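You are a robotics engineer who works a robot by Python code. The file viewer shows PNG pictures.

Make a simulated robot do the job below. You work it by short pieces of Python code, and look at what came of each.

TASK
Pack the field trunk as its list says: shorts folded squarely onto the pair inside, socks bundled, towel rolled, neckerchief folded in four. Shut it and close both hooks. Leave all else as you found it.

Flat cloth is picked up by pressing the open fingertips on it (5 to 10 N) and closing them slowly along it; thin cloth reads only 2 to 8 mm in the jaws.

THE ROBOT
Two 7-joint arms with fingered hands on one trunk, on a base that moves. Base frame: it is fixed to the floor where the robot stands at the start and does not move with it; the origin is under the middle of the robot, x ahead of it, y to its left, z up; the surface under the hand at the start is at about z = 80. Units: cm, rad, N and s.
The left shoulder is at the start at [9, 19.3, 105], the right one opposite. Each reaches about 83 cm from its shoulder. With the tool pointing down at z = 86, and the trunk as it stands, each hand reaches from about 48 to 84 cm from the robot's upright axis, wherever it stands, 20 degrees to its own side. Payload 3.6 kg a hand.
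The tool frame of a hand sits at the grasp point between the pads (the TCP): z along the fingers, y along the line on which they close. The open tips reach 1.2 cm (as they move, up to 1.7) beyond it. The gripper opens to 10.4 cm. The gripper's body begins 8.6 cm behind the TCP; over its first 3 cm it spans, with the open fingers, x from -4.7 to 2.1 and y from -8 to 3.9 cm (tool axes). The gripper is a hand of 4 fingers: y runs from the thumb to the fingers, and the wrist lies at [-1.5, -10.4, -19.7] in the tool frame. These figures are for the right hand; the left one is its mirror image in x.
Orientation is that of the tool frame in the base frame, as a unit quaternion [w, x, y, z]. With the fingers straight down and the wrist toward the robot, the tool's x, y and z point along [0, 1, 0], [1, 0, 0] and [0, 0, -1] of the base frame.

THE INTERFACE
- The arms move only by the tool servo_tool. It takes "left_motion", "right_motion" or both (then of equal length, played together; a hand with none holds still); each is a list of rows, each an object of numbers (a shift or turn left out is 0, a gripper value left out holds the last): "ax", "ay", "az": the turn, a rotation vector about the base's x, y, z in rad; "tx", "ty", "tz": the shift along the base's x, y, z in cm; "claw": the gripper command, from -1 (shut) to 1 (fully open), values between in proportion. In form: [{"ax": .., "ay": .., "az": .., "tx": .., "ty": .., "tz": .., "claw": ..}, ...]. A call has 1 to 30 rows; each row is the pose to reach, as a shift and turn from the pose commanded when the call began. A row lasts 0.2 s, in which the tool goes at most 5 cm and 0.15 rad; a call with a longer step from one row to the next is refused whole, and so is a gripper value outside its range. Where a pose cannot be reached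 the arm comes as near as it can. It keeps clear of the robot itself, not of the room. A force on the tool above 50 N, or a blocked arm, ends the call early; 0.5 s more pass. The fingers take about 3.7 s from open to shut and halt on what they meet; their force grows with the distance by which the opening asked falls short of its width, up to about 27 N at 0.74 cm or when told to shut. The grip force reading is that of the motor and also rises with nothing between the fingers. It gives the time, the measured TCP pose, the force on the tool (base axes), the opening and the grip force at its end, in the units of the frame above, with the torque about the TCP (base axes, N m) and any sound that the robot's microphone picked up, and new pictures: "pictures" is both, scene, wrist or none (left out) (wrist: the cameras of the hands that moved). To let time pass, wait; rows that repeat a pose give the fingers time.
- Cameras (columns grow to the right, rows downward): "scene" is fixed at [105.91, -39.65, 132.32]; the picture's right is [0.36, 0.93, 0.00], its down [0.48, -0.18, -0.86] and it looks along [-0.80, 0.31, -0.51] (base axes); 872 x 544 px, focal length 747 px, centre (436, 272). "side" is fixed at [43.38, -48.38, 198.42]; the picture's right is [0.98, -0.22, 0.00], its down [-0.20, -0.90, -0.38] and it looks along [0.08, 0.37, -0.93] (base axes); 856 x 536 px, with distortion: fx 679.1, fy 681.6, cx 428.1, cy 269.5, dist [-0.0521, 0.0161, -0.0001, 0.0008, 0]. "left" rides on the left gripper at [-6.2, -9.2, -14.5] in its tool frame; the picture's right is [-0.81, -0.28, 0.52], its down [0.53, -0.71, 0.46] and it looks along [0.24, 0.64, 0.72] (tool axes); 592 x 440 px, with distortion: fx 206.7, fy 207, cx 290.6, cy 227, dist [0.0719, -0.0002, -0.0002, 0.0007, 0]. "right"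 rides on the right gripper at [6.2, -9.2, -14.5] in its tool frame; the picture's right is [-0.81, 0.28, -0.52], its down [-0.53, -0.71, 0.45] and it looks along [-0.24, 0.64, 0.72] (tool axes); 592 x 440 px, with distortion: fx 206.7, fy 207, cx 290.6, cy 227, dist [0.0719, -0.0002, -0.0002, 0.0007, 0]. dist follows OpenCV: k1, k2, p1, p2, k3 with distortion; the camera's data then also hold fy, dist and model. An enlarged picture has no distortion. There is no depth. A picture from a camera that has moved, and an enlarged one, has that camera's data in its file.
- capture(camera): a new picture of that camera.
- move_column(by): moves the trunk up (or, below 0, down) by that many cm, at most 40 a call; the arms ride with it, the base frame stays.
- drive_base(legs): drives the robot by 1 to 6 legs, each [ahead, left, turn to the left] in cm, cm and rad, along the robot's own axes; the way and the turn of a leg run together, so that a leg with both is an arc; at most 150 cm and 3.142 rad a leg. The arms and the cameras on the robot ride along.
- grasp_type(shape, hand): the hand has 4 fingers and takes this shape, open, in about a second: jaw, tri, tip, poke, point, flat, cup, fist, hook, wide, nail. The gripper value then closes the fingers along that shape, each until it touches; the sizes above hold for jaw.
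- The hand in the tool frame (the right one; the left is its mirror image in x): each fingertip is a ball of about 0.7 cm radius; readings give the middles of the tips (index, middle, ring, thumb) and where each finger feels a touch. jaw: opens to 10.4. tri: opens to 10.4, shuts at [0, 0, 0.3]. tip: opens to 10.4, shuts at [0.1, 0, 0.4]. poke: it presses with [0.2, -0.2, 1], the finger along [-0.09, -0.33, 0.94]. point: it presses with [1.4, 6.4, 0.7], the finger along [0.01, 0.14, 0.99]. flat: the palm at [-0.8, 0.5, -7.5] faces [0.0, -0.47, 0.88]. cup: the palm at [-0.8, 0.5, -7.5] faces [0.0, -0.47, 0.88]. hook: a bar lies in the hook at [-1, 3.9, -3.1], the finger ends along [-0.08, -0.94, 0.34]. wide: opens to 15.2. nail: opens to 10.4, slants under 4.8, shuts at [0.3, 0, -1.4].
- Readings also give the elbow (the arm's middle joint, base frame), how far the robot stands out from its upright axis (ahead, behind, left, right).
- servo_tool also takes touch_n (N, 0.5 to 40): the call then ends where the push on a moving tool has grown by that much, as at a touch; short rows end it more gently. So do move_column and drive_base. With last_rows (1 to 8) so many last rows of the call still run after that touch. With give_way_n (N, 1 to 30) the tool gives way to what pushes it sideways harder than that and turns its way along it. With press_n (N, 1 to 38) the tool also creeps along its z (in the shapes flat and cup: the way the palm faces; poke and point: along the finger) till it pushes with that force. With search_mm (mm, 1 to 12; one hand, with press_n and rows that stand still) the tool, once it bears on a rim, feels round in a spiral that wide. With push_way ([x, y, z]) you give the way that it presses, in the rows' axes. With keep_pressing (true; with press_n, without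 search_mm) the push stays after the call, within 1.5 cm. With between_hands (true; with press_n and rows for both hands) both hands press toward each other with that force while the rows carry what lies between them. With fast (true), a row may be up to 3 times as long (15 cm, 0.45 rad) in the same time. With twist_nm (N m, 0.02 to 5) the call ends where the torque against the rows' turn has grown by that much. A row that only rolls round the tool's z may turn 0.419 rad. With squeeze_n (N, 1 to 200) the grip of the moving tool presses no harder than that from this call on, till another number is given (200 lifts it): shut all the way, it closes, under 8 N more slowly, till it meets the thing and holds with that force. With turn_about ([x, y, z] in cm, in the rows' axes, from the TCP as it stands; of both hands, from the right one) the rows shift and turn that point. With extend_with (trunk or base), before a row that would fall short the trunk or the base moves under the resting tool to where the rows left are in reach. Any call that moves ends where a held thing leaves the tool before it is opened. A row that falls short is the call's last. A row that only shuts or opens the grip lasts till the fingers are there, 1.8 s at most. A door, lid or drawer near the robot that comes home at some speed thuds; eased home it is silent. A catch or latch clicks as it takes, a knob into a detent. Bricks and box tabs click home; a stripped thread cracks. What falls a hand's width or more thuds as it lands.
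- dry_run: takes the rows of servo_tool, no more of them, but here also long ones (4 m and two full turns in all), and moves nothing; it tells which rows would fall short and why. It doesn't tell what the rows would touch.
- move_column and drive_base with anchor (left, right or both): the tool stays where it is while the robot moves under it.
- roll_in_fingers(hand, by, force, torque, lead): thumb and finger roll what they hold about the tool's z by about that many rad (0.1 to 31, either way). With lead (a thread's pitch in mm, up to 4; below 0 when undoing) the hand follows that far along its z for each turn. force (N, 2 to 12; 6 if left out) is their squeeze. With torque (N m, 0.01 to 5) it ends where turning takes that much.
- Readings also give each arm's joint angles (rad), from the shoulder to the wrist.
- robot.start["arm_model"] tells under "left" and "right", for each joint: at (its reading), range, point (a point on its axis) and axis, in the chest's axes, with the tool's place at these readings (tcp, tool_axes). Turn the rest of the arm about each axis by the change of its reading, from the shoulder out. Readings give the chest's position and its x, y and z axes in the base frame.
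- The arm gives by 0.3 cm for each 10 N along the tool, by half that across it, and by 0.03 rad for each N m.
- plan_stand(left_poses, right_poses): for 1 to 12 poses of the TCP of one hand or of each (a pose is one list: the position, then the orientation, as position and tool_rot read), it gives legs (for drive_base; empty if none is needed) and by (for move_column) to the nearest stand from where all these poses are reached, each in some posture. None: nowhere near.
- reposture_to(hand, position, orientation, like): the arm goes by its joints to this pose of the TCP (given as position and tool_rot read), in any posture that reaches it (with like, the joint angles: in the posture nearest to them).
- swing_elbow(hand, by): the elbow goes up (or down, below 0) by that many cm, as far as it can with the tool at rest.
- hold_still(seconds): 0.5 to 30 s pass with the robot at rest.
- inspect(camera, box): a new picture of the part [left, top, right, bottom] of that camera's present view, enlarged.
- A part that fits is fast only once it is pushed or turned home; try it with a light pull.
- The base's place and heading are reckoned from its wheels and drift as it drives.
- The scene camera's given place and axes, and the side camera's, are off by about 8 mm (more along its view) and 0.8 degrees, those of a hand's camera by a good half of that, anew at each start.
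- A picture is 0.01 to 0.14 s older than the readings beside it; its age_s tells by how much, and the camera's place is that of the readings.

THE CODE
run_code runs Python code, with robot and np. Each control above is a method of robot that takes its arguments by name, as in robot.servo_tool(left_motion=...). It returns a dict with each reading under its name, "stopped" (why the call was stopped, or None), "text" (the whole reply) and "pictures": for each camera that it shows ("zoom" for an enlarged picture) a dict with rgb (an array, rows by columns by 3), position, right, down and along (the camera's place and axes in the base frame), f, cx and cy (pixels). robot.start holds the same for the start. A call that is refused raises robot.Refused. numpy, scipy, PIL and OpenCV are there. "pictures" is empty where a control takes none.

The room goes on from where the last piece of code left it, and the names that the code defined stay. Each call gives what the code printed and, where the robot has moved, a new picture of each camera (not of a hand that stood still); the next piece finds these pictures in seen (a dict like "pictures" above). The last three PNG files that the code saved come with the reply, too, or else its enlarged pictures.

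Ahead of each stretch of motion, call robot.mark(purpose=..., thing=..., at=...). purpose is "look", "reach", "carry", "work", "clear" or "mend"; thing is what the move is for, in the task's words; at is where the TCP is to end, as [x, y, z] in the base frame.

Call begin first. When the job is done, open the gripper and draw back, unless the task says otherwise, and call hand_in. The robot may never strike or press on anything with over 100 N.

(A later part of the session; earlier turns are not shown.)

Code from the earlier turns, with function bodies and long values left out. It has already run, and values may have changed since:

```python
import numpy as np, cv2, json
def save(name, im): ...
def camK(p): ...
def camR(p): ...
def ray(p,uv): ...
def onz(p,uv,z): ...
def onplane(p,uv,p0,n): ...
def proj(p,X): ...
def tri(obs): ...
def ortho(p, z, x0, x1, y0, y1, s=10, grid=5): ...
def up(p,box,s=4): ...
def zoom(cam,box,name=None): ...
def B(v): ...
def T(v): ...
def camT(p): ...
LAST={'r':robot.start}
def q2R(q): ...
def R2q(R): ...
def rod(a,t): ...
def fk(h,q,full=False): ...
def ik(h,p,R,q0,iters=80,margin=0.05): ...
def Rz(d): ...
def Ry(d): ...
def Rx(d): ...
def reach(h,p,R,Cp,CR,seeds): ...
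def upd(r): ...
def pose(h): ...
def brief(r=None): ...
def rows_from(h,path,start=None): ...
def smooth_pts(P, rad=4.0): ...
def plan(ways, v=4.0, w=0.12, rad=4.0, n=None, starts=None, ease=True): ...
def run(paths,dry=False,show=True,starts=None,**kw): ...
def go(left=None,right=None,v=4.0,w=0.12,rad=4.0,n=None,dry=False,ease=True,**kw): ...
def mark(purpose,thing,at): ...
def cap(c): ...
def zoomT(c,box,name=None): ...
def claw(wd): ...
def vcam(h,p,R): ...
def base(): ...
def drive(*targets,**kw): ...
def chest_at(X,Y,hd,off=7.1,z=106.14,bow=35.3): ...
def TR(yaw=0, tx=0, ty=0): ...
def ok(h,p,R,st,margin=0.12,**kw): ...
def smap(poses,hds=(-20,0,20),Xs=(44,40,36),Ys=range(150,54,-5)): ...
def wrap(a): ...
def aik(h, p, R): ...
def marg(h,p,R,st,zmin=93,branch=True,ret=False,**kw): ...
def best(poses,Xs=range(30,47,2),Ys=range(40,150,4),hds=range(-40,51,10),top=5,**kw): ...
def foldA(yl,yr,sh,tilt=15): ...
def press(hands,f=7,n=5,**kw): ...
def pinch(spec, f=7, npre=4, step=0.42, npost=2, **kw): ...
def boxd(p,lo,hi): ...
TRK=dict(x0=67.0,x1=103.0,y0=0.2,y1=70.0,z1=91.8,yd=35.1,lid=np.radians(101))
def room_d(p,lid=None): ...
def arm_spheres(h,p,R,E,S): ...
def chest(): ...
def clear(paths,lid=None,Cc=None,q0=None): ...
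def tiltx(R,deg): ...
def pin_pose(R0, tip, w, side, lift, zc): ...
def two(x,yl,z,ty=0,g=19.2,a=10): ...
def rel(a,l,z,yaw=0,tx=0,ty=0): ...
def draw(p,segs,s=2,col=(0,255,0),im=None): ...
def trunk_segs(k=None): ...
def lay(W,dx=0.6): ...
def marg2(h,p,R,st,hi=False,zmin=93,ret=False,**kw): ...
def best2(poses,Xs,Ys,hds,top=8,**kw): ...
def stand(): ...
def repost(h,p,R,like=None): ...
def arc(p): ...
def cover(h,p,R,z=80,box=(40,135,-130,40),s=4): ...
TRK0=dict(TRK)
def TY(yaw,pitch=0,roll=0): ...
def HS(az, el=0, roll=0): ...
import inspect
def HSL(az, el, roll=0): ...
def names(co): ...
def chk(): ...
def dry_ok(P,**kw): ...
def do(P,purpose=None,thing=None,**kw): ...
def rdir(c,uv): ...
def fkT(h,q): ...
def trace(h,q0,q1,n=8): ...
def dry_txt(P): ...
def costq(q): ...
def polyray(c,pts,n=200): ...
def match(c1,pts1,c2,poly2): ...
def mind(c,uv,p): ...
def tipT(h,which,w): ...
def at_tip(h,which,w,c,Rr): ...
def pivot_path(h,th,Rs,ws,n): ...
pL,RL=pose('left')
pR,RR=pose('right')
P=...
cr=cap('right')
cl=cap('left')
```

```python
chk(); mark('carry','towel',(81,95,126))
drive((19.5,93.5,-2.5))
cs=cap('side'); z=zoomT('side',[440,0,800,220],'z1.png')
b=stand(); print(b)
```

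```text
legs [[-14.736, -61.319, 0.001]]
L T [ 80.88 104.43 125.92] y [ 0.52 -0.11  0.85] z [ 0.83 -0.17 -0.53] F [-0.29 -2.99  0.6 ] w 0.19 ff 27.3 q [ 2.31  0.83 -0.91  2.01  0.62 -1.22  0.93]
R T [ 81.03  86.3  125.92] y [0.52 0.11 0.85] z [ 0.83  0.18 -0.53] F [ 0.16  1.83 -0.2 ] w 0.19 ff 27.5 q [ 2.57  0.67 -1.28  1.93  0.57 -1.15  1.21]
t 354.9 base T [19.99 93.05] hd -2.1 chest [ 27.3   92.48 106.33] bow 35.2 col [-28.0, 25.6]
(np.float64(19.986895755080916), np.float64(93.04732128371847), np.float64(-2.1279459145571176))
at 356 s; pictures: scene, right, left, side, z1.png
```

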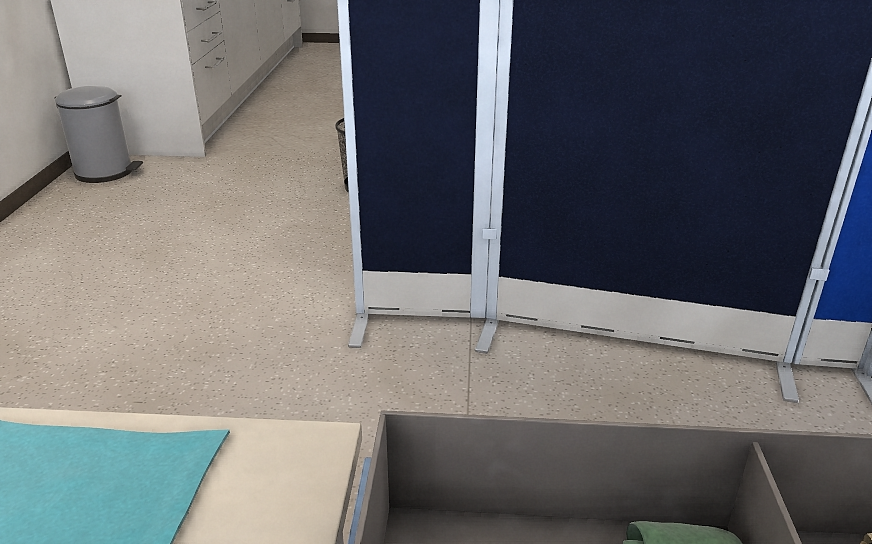

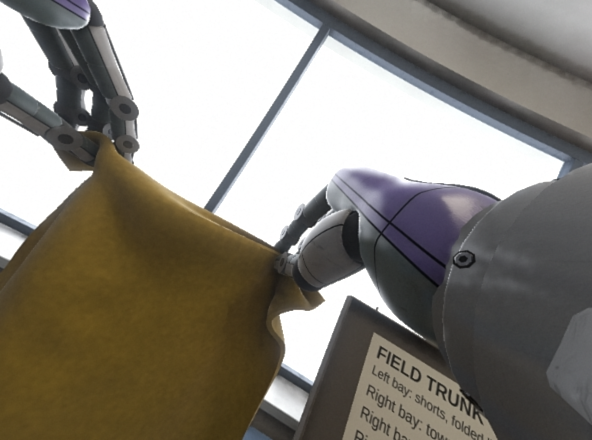

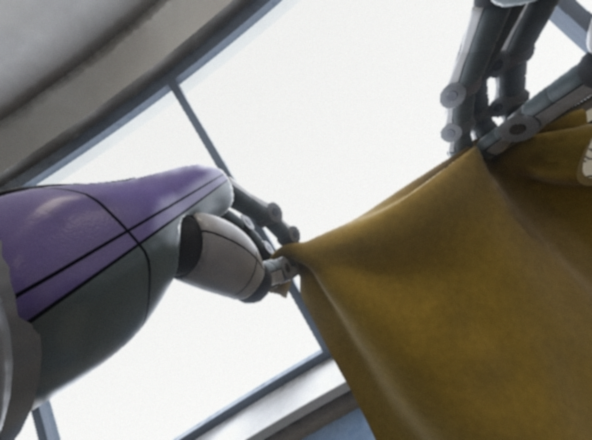

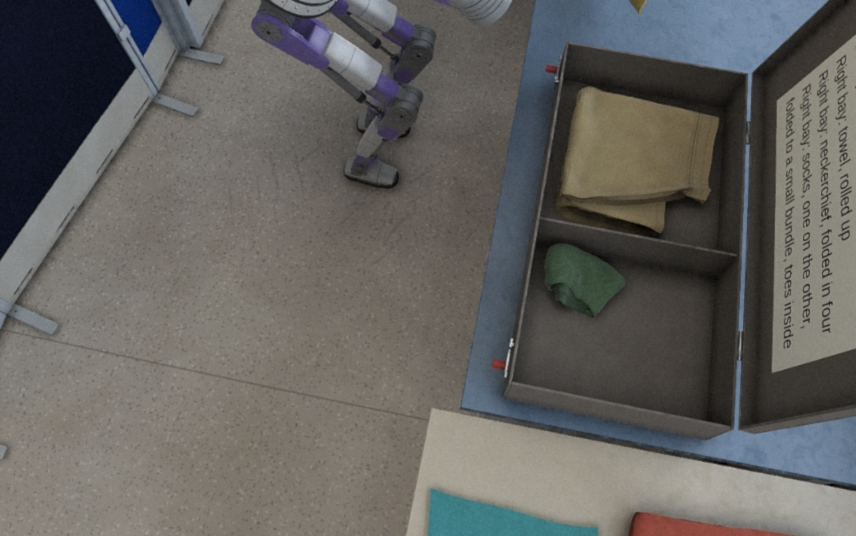

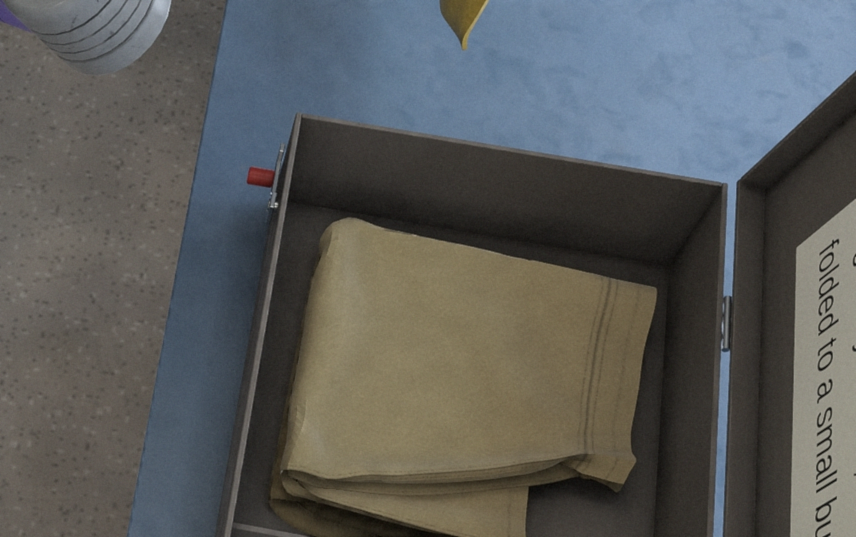

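```python
cr=cap('right')
print('towel corner (fixed frame)',[np.round(onz(cs,(639,12),zz),1) for zz in (83,85,87)])
print(TRK0)
for xx in (106,110,114): print('lid corner',np.round(onplane(cr,(349,296),np.array([xx,0,0.]),np.array([1,0,0.])),1), np.round(onplane(cr,(293,438),np.array([xx-3,0,0.]),np.array([1,0,0.])),1))
segs=trunk_segs() if trunk_segs.__code__.co_argcount==0 else None
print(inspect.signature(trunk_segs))
print('elbow side', proj(cs,T(LAST['r']['right_elbow'])), T(LAST['r']['right_elbow']))
```

```text
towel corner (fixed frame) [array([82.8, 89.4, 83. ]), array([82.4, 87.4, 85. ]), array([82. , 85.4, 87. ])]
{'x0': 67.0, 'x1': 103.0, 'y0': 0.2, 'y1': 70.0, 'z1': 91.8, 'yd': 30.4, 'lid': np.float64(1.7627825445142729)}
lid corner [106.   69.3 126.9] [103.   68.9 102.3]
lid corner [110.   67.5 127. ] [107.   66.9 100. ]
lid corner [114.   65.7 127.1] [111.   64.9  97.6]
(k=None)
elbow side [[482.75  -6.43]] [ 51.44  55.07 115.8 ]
at 357 s; pictures: none, as the robot has not moved
```

```python
st=stand()
for a in (46,52,58,64,70):
    row=[]
    for pit in (45,30,0,-20,-35,-50,-65):
        p=np.array([st[0]+a,st[1]-8-a*0.037,83.5])
        m=marg2('right',p,Rz(-2)@Ry(-pit)@TY(10,0),st)
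        row.append(round(float(m),2))
    print(a,row)
print(np.round(Ry(-30)@TY(10,0),2), np.round(TY(10,30),2))
print(LAST['r']['trunk travel left (down, up)'], LAST['r']['stands out'])
```

```text
46 [-0.03, -0.05, 0.17, 0.45, 0.62, 0.57, 0.46]
52 [0.14, 0.14, 0.4, 0.68, 0.65, 0.56, 0.33]
58 [0.34, 0.35, 0.65, 0.7, 0.65, 0.28, -1.0]
64 [0.56, 0.59, 0.85, 0.72, 0.21, -1.0, -1.0]
70 [0.81, 0.85, 0.84, 0.17, -1.0, -1.0, -1.0]
[[-0.15  0.85  0.5 ]
 [ 0.98  0.17  0.  ]
 [-0.09  0.49 -0.87]] [[-0.17  0.85  0.49]
 [ 0.98  0.15  0.09]
 [ 0.    0.5  -0.87]]
[-28.0, 25.6] [64.0, 29.0, 48.0, 43.0]
at 357 s; pictures: none, as the robot has not moved
```

```python
HD=-2.2
def lane(a,z,pit,sep=17.8,yaw=10,c=0.5,tilt=0):
    """both hand poses at a cm ahead of the base"""
    st=stand(); out={}
    for h,s in (('left',1),('right',-1)):
        p=np.array([st[0],st[1],0])+Rz(HD)@np.array([a,c+s*sep/2,z])
        out[h]=(p,Rz(HD)@Ry(-pit)@Rx(-s*tilt)@TY(-s*yaw,0))
    return out
def ways(lst,cl=-1):
    W={'left':[],'right':[]}
    for it in lst:
        L=it[0]; c=it[1] if len(it)>1 else cl
        for h in W: W[h].append((L[h][0],L[h][1],c))
    return W
W1=ways([(lane(75,126.5,60),),(lane(89,125,62),)])
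P1=plan(W1,v=3.5,w=0.1); print(len(P1['left']),dry_txt(P1))
W2=ways([(lane(75,126.5,60),),(lane(89,125,62),),(lane(87,120.5,60),),(lane(80,115.5,54),),(lane(66,101,35),),(lane(52,86.5,8),)])
P2=plan(W2,v=6,w=0.2); print(len(P2['left']),dry_txt(P2))
TRK.update(x0=67.5,x1=103.5,y0=-2,y1=68,yd=28.4)
clear(P2)
```

```text
11 dry: left hand would fall short: row 10, 11 (row 10: the arm is stretched; short by 0.6 cm and 0.0 rad; no clear posture reaches the last pose from here; it does with the base 10.0 cm ahead and 0.0 to the left; with extend_with th
16 dry: right hand would fall short: row 6 (row 6: the arm is stretched; short by 0.6 cm and 0.0 rad; another posture of the arm reaches the last pose; with extend_with the robot looks for a place from which the rows are in reach)
left least clearance (np.float64(10.7), 'knuck', 'table', 15) joint margin 0.16 end q [ 1.86  0.82 -1.22  2.26  0.73 -1.5   1.15]
right least clearance (np.float64(10.2), 'palm', 'lwall', 15) joint margin 0.16 end q [ 2.18  0.8  -1.59  2.24  0.79 -1.37  1.35]
at 357 s; pictures: scene, side
```

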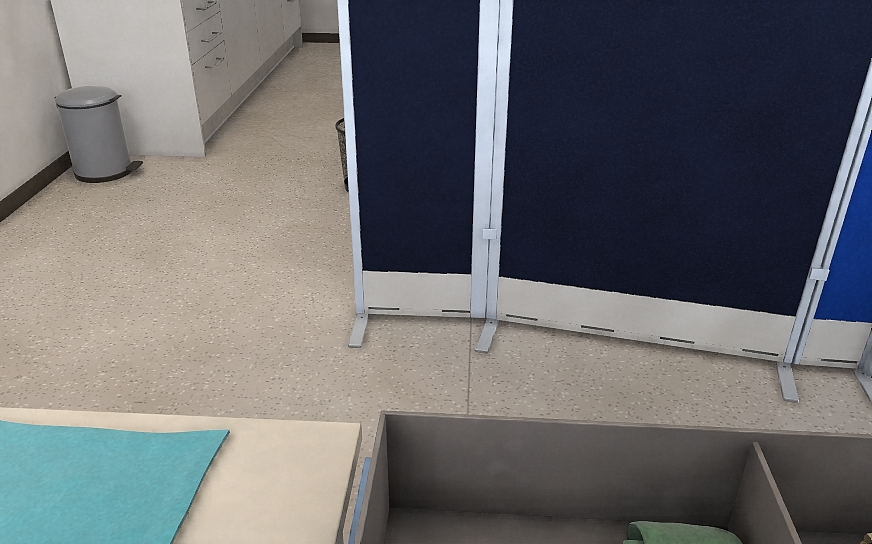

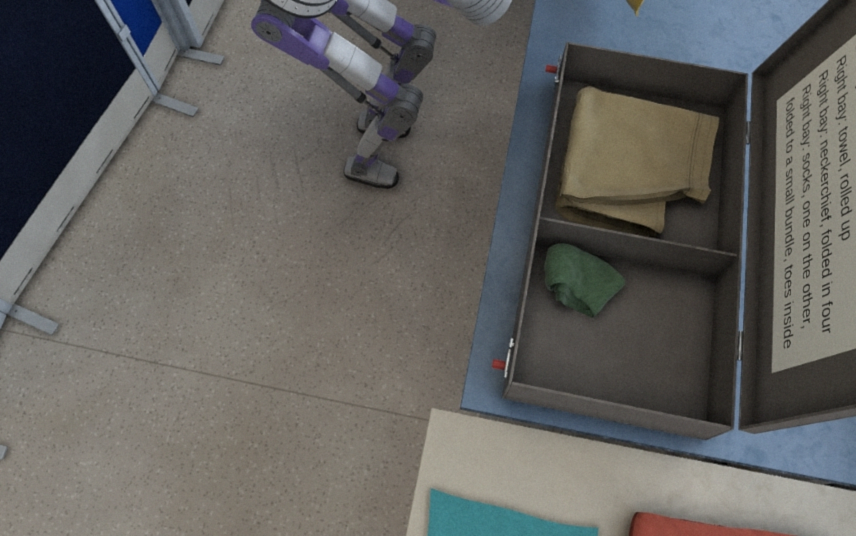

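```python
W1=ways([(lane(75,126.5,60),),(lane(86.5,124.5,62),)])
P1=plan(W1,v=3.0,w=0.1); do(P1,'carry','towel',show=False)
W2=ways([(lane(85.3,121.3,60),),(lane(79,116.5,54),),(lane(68,105.5,36),)])
P2=plan(W2,v=2.5,w=0.1); do(P2,'carry','towel')
z=zoomT('side',[560,0,820,160],'z1.png')
```

```text
L T [ 88.2   99.84 105.57] y [ 0.79 -0.2   0.58] z [ 0.59 -0.02 -0.81] F [-0.28 -3.97 -0.1 ] w 0.19 ff 26.8 q [ 2.08  0.65 -1.1   1.84  0.52 -1.27  0.9 ]
R T [ 87.6   82.03 105.49] y [0.8  0.15 0.58] z [ 0.59 -0.02 -0.8 ] F [ 0.45  2.4  -0.1 ] w 0.19 ff 27.2 q [ 2.34  0.67 -1.44  1.83  0.59 -1.16  1.11]
t 363.4 base T [20.   93.03] hd -2.1 chest [ 27.29  92.48 106.4 ] bow 35.2 col [-28.0, 25.6]
   > left joints allow a turn about the tool's z of: [2.443, -2.793]
   > right joints allow a turn about the tool's z of: [2.618, -2.443]
at 364 s; pictures: scene, right, left, side, z1.png
```

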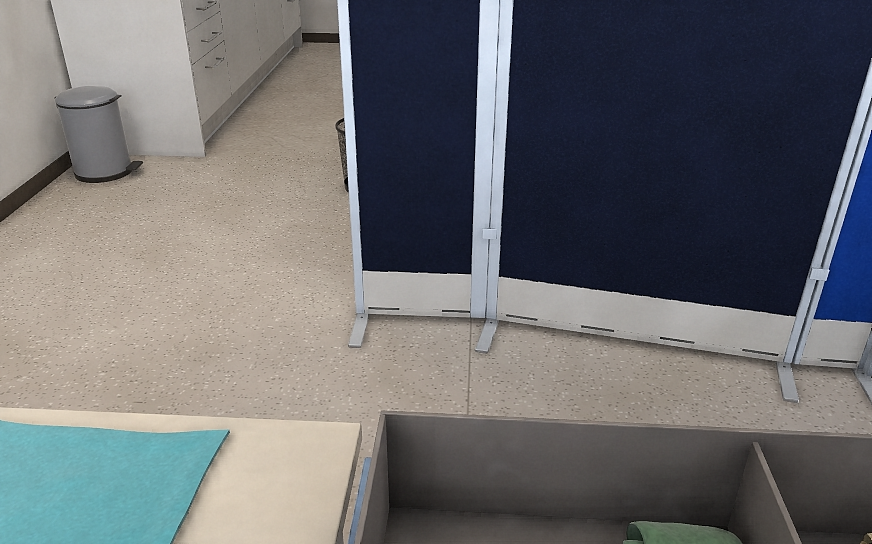

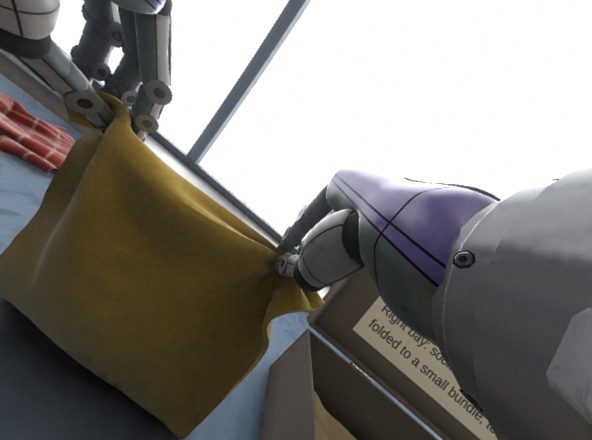

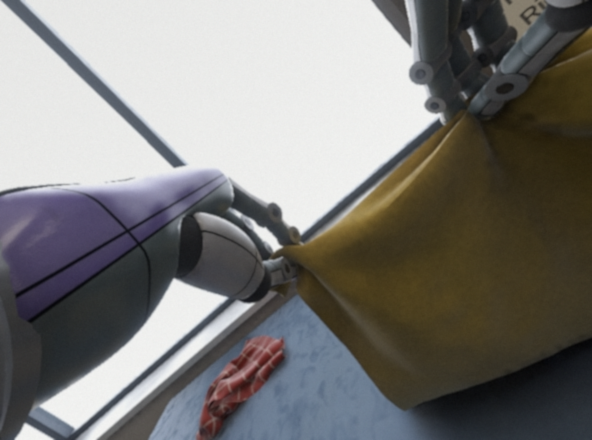

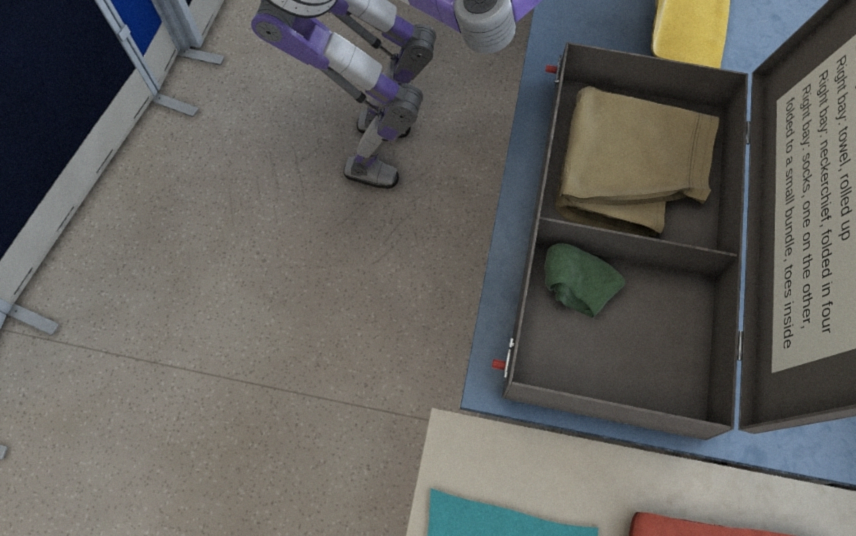

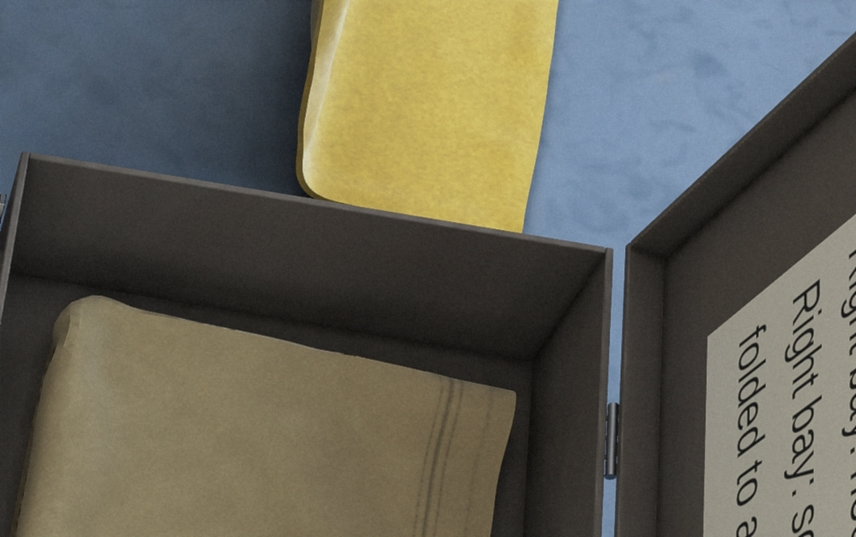

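```python
W2=ways([(lane(59,96,20,sep=17.5),),(lane(50.5,86.5,4,sep=17.5),)])
P2=plan(W2,v=2.5,w=0.1); do(P2,'carry','towel')
cr=cap('right'); cl=cap('left')
z=zoomT('side',[540,0,780,150],'z1.png')
save('o1.png',np.hstack([ortho(cl,80.5,62,115,70,112,s=12),ortho(cr,80.5,62,115,70,112,s=12)]))
```

```text
L T [ 70.86 100.3   86.47] y [ 0.98 -0.21  0.07] z [ 0.07 -0.   -1.  ] F [-0.2  -1.74 -0.2 ] w 0.19 ff 27.2 q [ 1.84  0.8  -1.17  2.26  0.81 -1.57  1.13]
R T [70.13 82.79 86.55] y [0.99 0.13 0.07] z [ 0.07 -0.01 -1.  ] F [ 0.01  0.22 -0.3 ] w 0.17 ff 27.7 q [ 2.17  0.79 -1.54  2.25  0.89 -1.41  1.32]
t 367.1 base T [20.   93.03] hd -2.1 chest [ 27.33  92.48 106.25] bow 35.3 col [-28.0, 25.6]
   > left joints allow a turn about the tool's z of: [4.014, -1.745]
   > right joints allow a turn about the tool's z of: [1.745, -4.014]
at 367 s; pictures: scene, right, left, side, z1.png, o1.png
```

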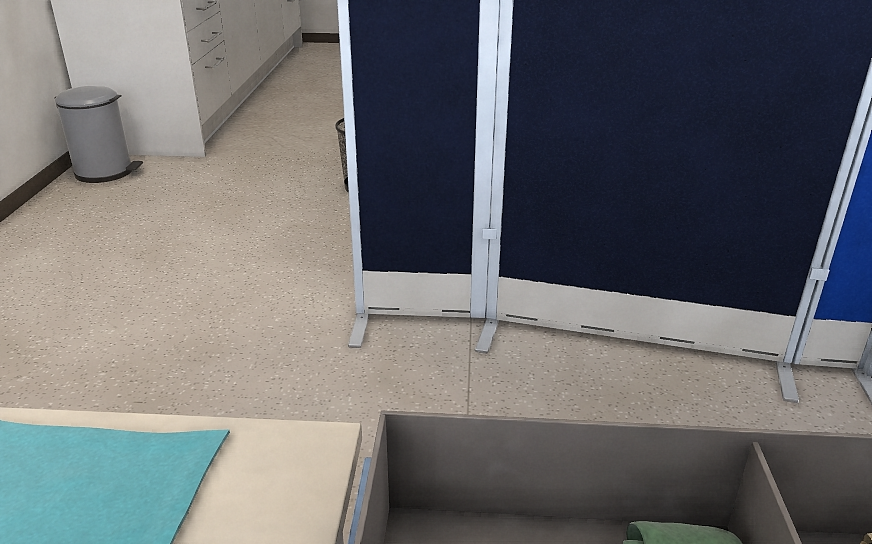

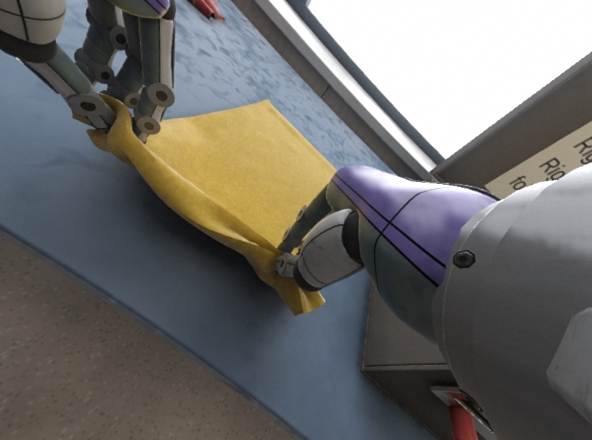

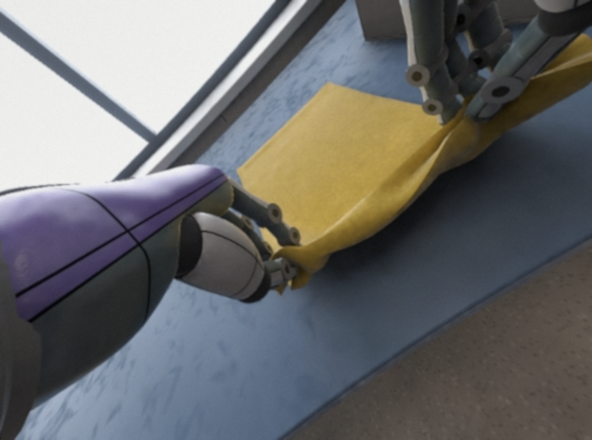

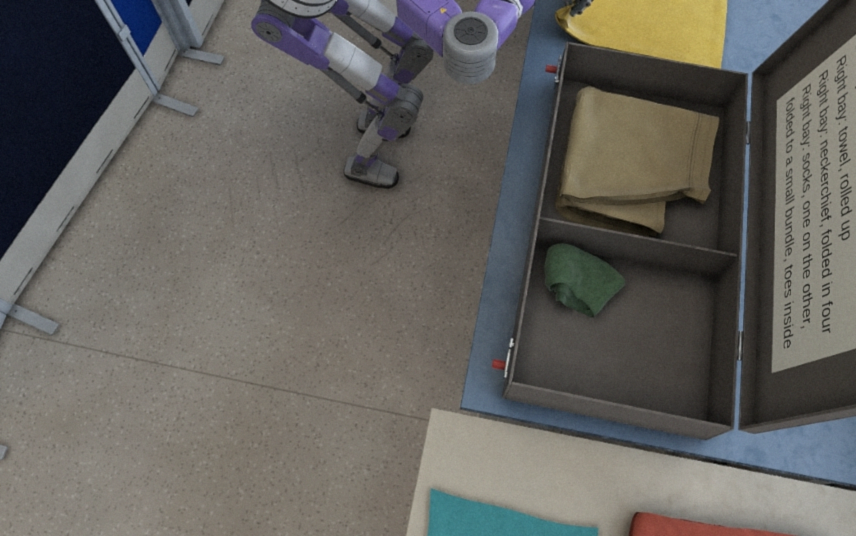

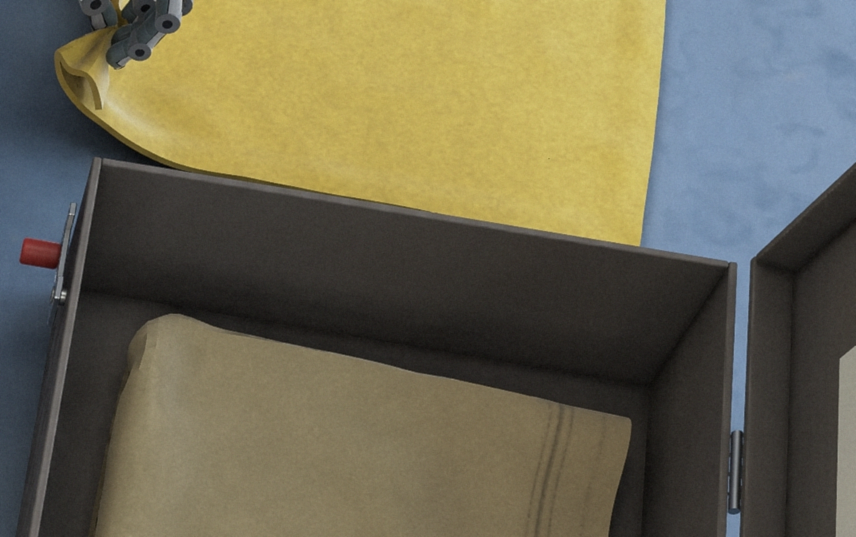

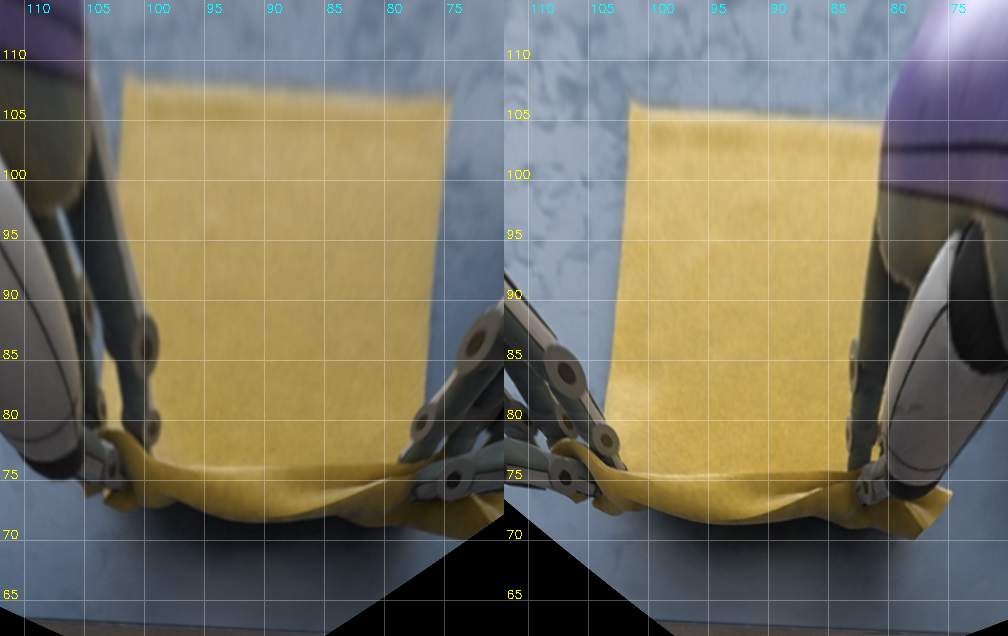

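```python
W=ways([(lane(51.3,84.6,-15,sep=17.4),),(lane(53.3,83.1,-42,sep=17.4),)])
P=plan(W,v=1.5,w=0.1); print(len(P['left']),dry_txt(P)); clear(P)
do(P,'work','towel')
cr=cap('right'); cl=cap('left')
z=zoomT('side',[535,0,625,56],'z1.png')
save('a.png',np.hstack([up(cl,(230,80,592,340),2),up(cr,(0,80,362,340),2)]))
```

```text
11 dry: every row is in reach
left least clearance (np.float64(4.3), 'knuck', 'table', 10) joint margin 0.23 end q [ 1.93  0.48 -1.17  1.35  1.43 -1.78  0.7 ]
right least clearance (np.float64(4.3), 'knuck', 'table', 10) joint margin 0.29 end q [ 2.13  0.48 -1.51  1.34  1.66 -1.58  0.72]
L T [ 73.63 100.18  83.08] y [ 0.73 -0.2  -0.66] z [-0.67  0.02 -0.74] F [ 0.4  -1.36 -1.  ] w 0.19 ff 27.1 q [ 1.93  0.47 -1.16  1.35  1.42 -1.78  0.7 ]
R T [72.95 82.86 83.11] y [ 0.74  0.15 -0.66] z [-0.67  0.03 -0.74] F [-0.36  0.06 -0.5 ] w 0.17 ff 26.7 q [ 2.12  0.47 -1.49  1.33  1.65 -1.59  0.72]
t 369.8 base T [19.98 93.03] hd -2.1 chest [ 27.3   92.48 106.39] bow 35.2 col [-28.0, 25.6]
   > left joints allow a turn about the tool's z of: [1.396, -1.571]
   > right joints allow a turn about the tool's z of: [1.396, -1.396]
at 370 s; pictures: scene, right, left, side, z1.png, a.png
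```

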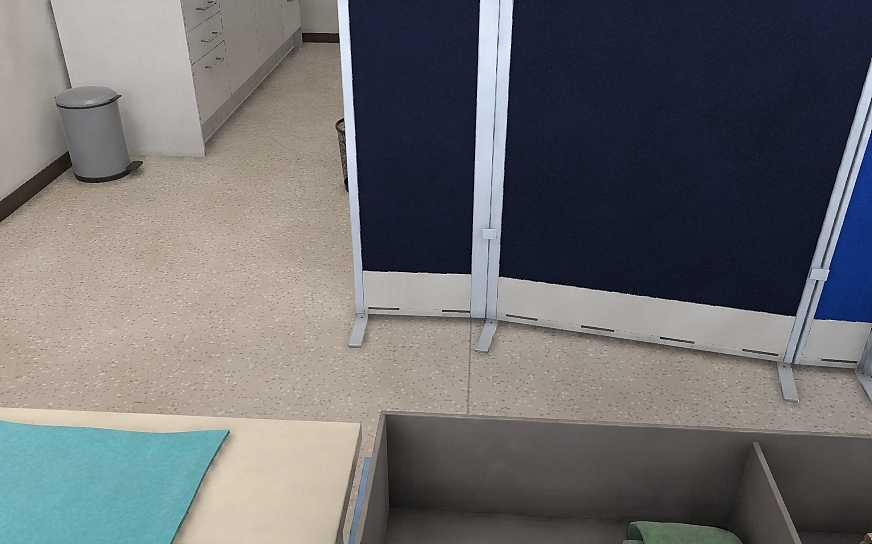

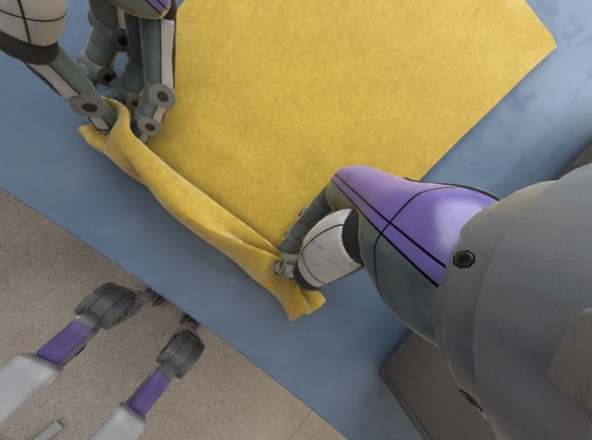

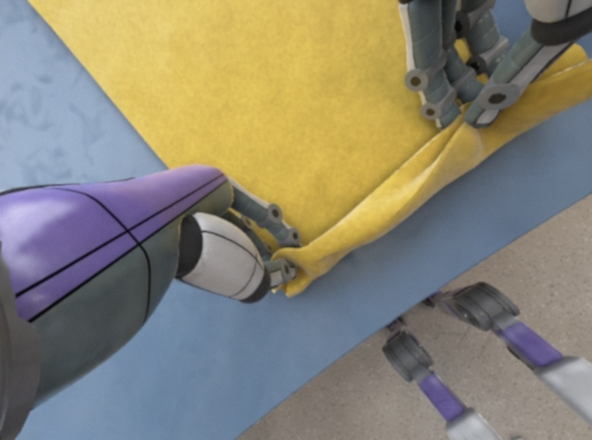

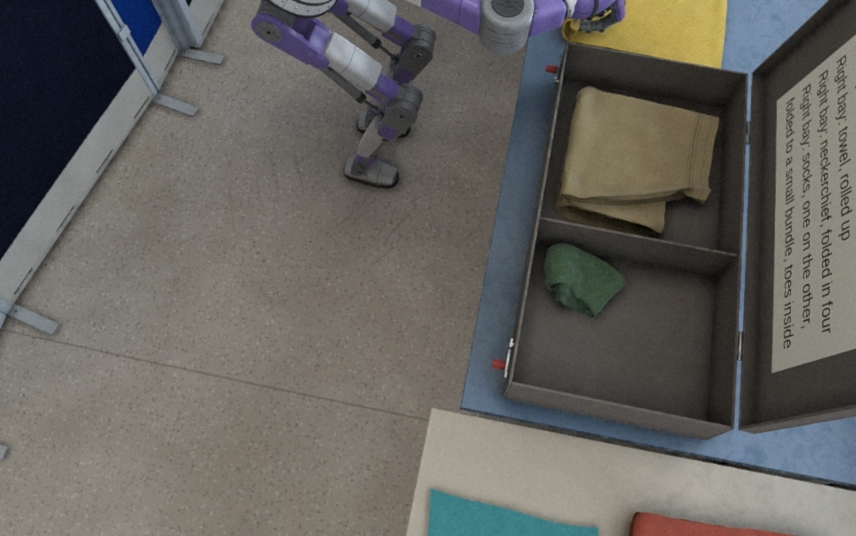

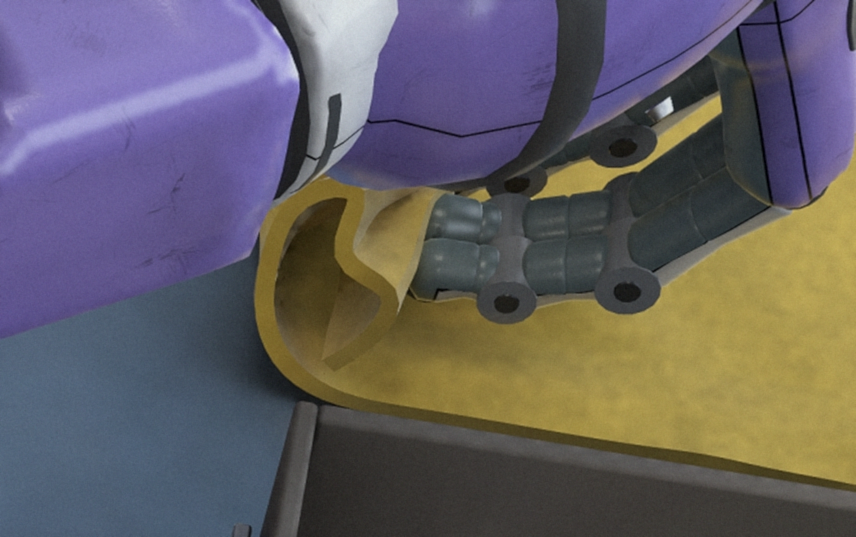

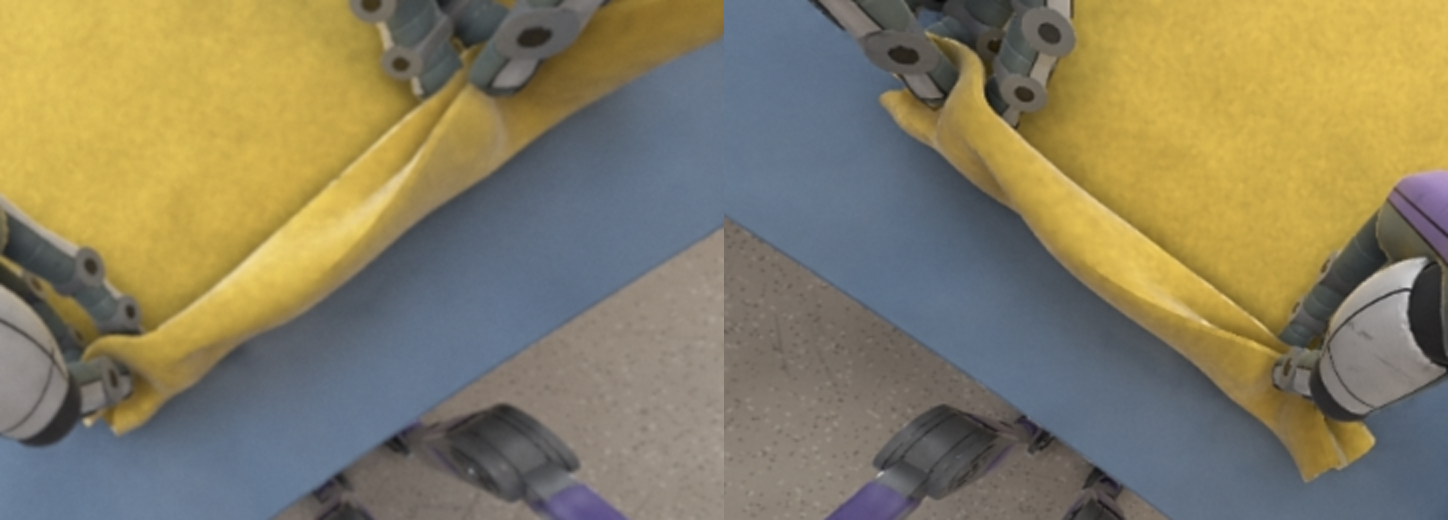

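```python
def RL_(h,pit,yaw=10,tilt=0):
    s=1 if h=='left' else -1
    return Rz(HD)@Ry(-pit)@Rx(-s*tilt)@TY(-s*yaw,0)
fw=Rz(HD)@np.array([1.,0,0])
P={}
for h in ('left','right'):
    p,Rr=pose(h); th0=p+Rr@tipT(h,'thumb',0.2); rows=[]
    th1=th0+1.6*fw+np.array([0,0,-0.25])
    for s in (0.33,0.66,1.0): rows.append((at_tip(h,'thumb',0.2,th0+(th1-th0)*s,RL_(h,-42)),RL_(h,-42),-1))
    for k,(w,pit) in enumerate([(0.6,-38),(1.1,-33),(1.6,-28),(2.1,-23),(2.6,-18),(3.1,-12),(3.6,-6),(4.0,0)]):
        c=th1+fw*0.1*(k+1)
        rows.append((at_tip(h,'thumb',w,c,RL_(h,pit)),RL_(h,pit),claw(w)))
    P[h]=rows
    print(h,np.round(th0,2),[round(float((r[0]+r[1]@tipT(h,'mid',w))[2]),1) for r,w in zip(rows,[0.2]*3+[0.6,1.1,1.6,2.1,2.6,3.1,3.6,4.0])])
do(P,'work','towel')
cr=cap('right'); cl=cap('left')
z=zoomT('side',[545,0,635,56],'z1.png')
save('a.png',np.hstack([up(cl,(230,80,592,340),2),up(cr,(0,80,362,340),2)]))
```

```text
left [ 72.8  100.36  83.47] [82.2, 82.1, 82.0, 81.8, 81.7, 81.7, 81.7, 81.9, 82.2, 82.6, 83.1]
right [72.1  82.73 83.5 ] [82.2, 82.1, 82.0, 81.9, 81.7, 81.7, 81.8, 81.9, 82.2, 82.6, 83.1]
L T [77.9  99.76 83.47] y [ 0.98 -0.21 -0.  ] z [-0.    0.01 -1.  ] F [-0.01 -0.22 -0.5 ] w 4.42 ff 0.0 q [ 1.84  0.69 -1.21  1.92  0.84 -1.42  0.96]
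R T [77.29 82.94 83.51] y [0.99 0.13 0.  ] z [ 0.  0. -1.] F [-0.18 -1.29 -0.1 ] w 3.84 ff 0.2 q [ 2.13  0.69 -1.56  1.9   0.94 -1.25  1.15]
t 372.4 base T [19.99 93.02] hd -2.1 chest [ 27.3   92.49 106.38] bow 35.2 col [-28.0, 25.6]
   > left joints allow a turn about the tool's z of: [2.618, -2.618]
   > right joints allow a turn about the tool's z of: [2.618, -2.618]
at 373 s; pictures: scene, right, left, side, z1.png, a.png
```

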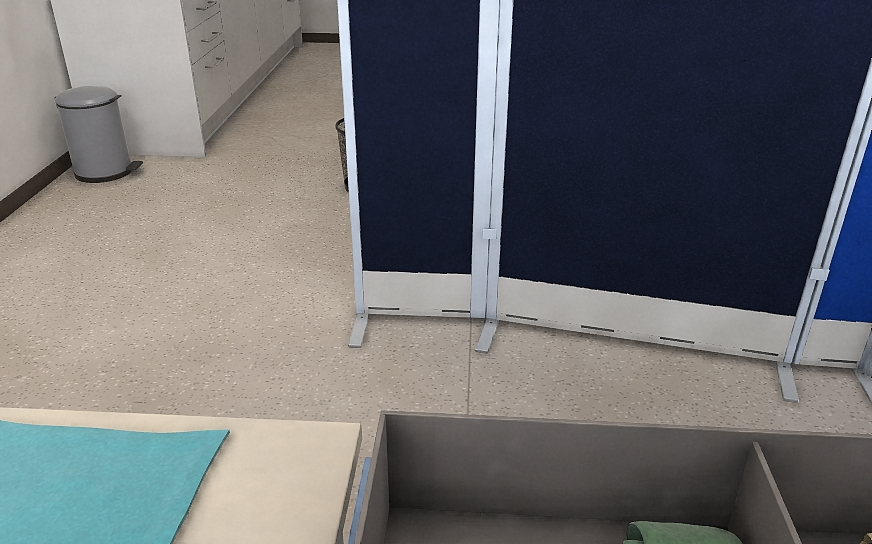

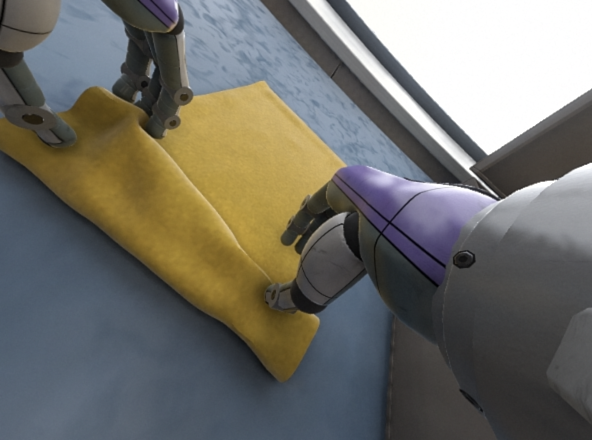

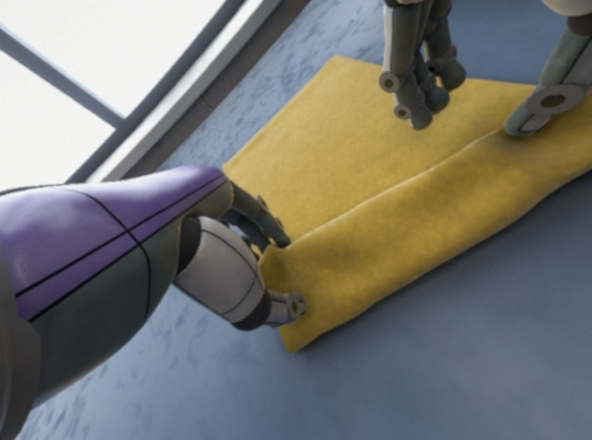

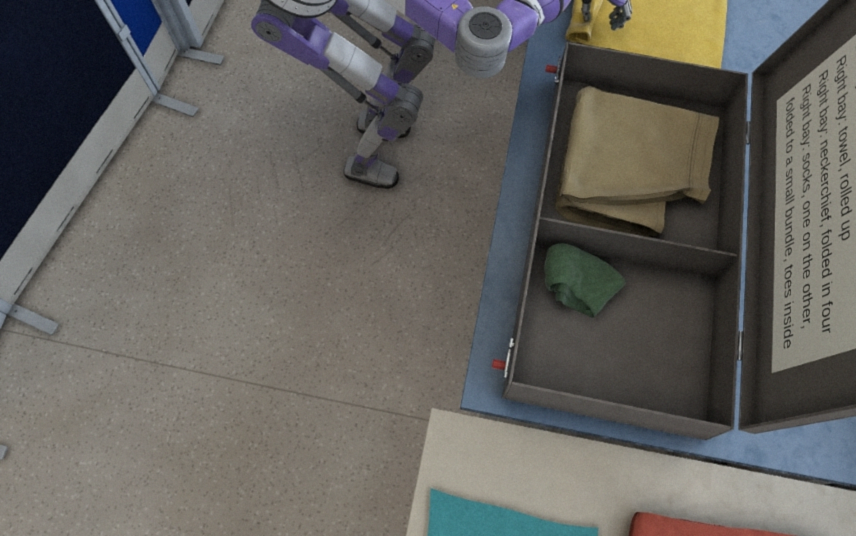

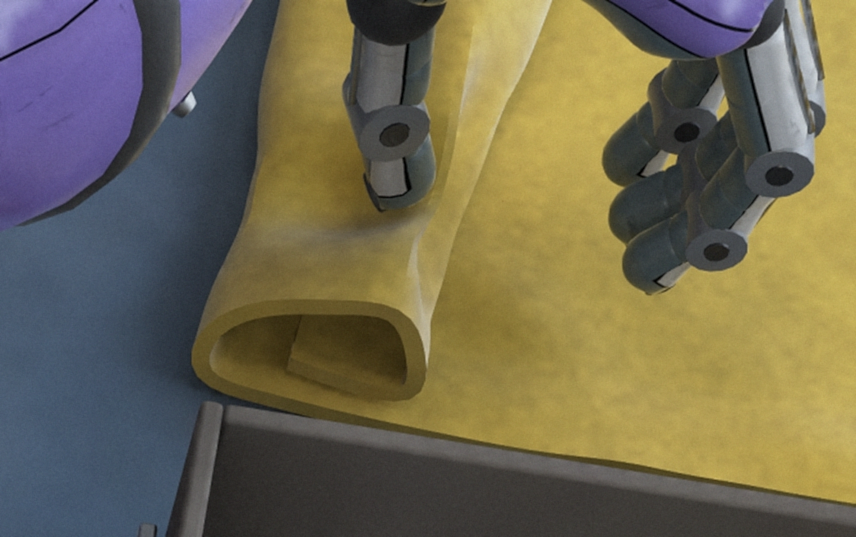

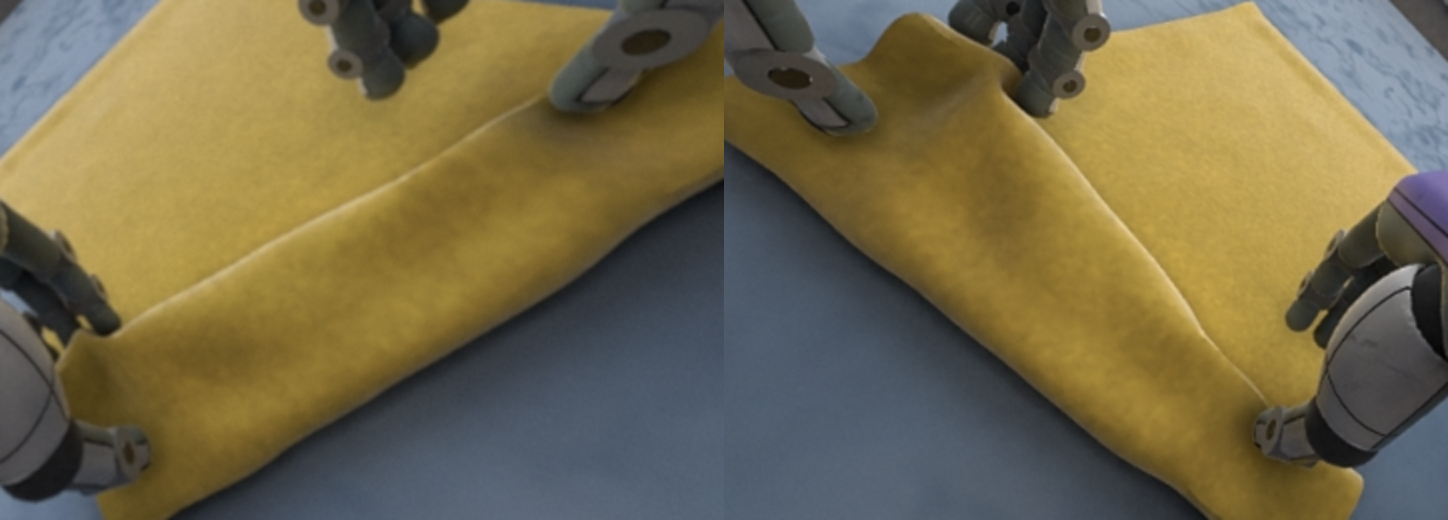

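```python
z1=zoomT('right',[30,50,230,200],'z1.png'); z2=zoomT('left',[230,200,360,300],'z2.png')
save('o1.png',np.hstack([ortho(cl,82.5,64,92,72,110,s=16),ortho(cr,82.5,64,92,72,110,s=16)]))
print(LAST['r']['left_fingertips']); print([l for l in LAST['r']['text'].split('\n') if 'touch' in l.lower()])
```

```text
[[-0.58, 2.96, 0.35], [1.11, 3.17, 0.37], [2.67, 2.78, -0.01], [-0.02, -2.86, 0.29]]
[]
at 373 s; pictures: z1.png, z2.png, o1.png
```

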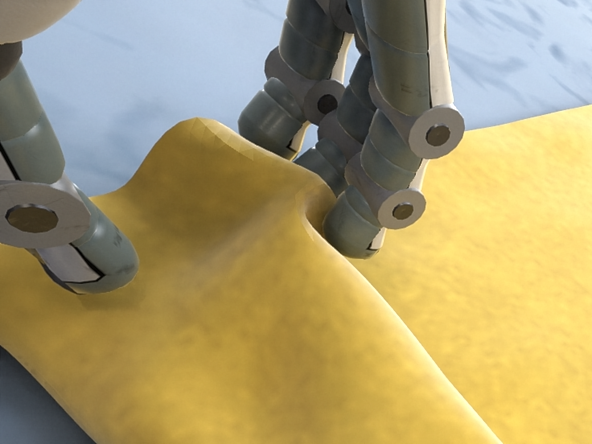

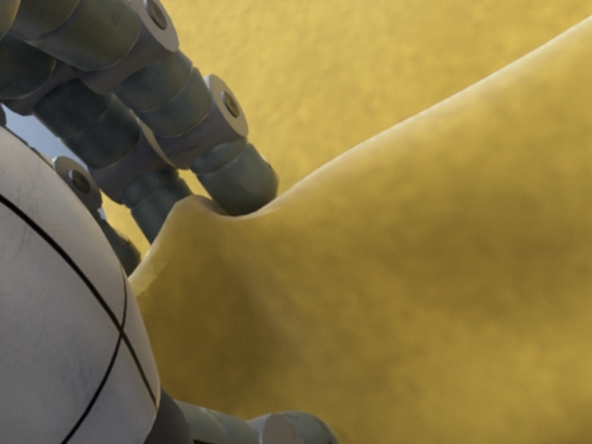

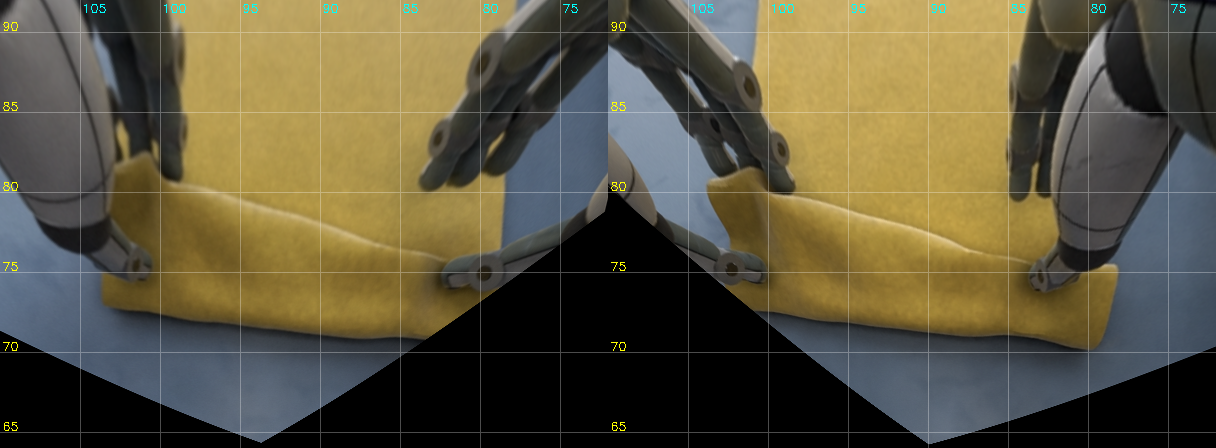

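```python
p,Rr=pose('left'); th0=p+Rr@np.array(LAST['r']['left_fingertips'][3]); print(th0)
rows=[]
for w,pit,dz in [(4.4,0,-0.4),(4.5,0,-0.8),(5.0,3,-0.9),(5.5,6,-0.9),(6.0,9,-0.9),(6.5,12,-0.9),(7.0,15,-0.9)]:
    Rr=RL_('left',pit); rows.append((at_tip('left','thumb',w,th0+np.array([0,0,dz]),Rr),Rr,claw(w)))
do({'left':rows},'clear','towel')
cr=cap('right'); cl=cap('left')
z1=zoomT('right',[0,20,240,200],'z1.png')
```

```text
[ 75.1  100.35  83.19]
L T [79.09 99.42 83.68] y [ 0.94 -0.21  0.25] z [ 0.26 -0.01 -0.97] F [-0.16 -0.62  0.3 ] w 7.42 ff 7.5 q [ 1.78  0.74 -1.26  2.05  0.52 -1.32  1.09]
R T [77.3  82.93 83.53] y [ 0.99  0.13 -0.  ] z [-0.  0. -1.] F [-0.4  -1.06 -0.4 ] w 3.84 ff 0.1 q [ 2.13  0.69 -1.56  1.9   0.94 -1.25  1.14]
t 374.6 base T [19.99 93.02] hd -2.1 chest [ 27.32  92.47 106.27] bow 35.3 col [-28.0, 25.6]
   > left joints allow a turn about the tool's z of: [3.84, -0.873]
at 375 s; pictures: scene, left, side, z1.png
```

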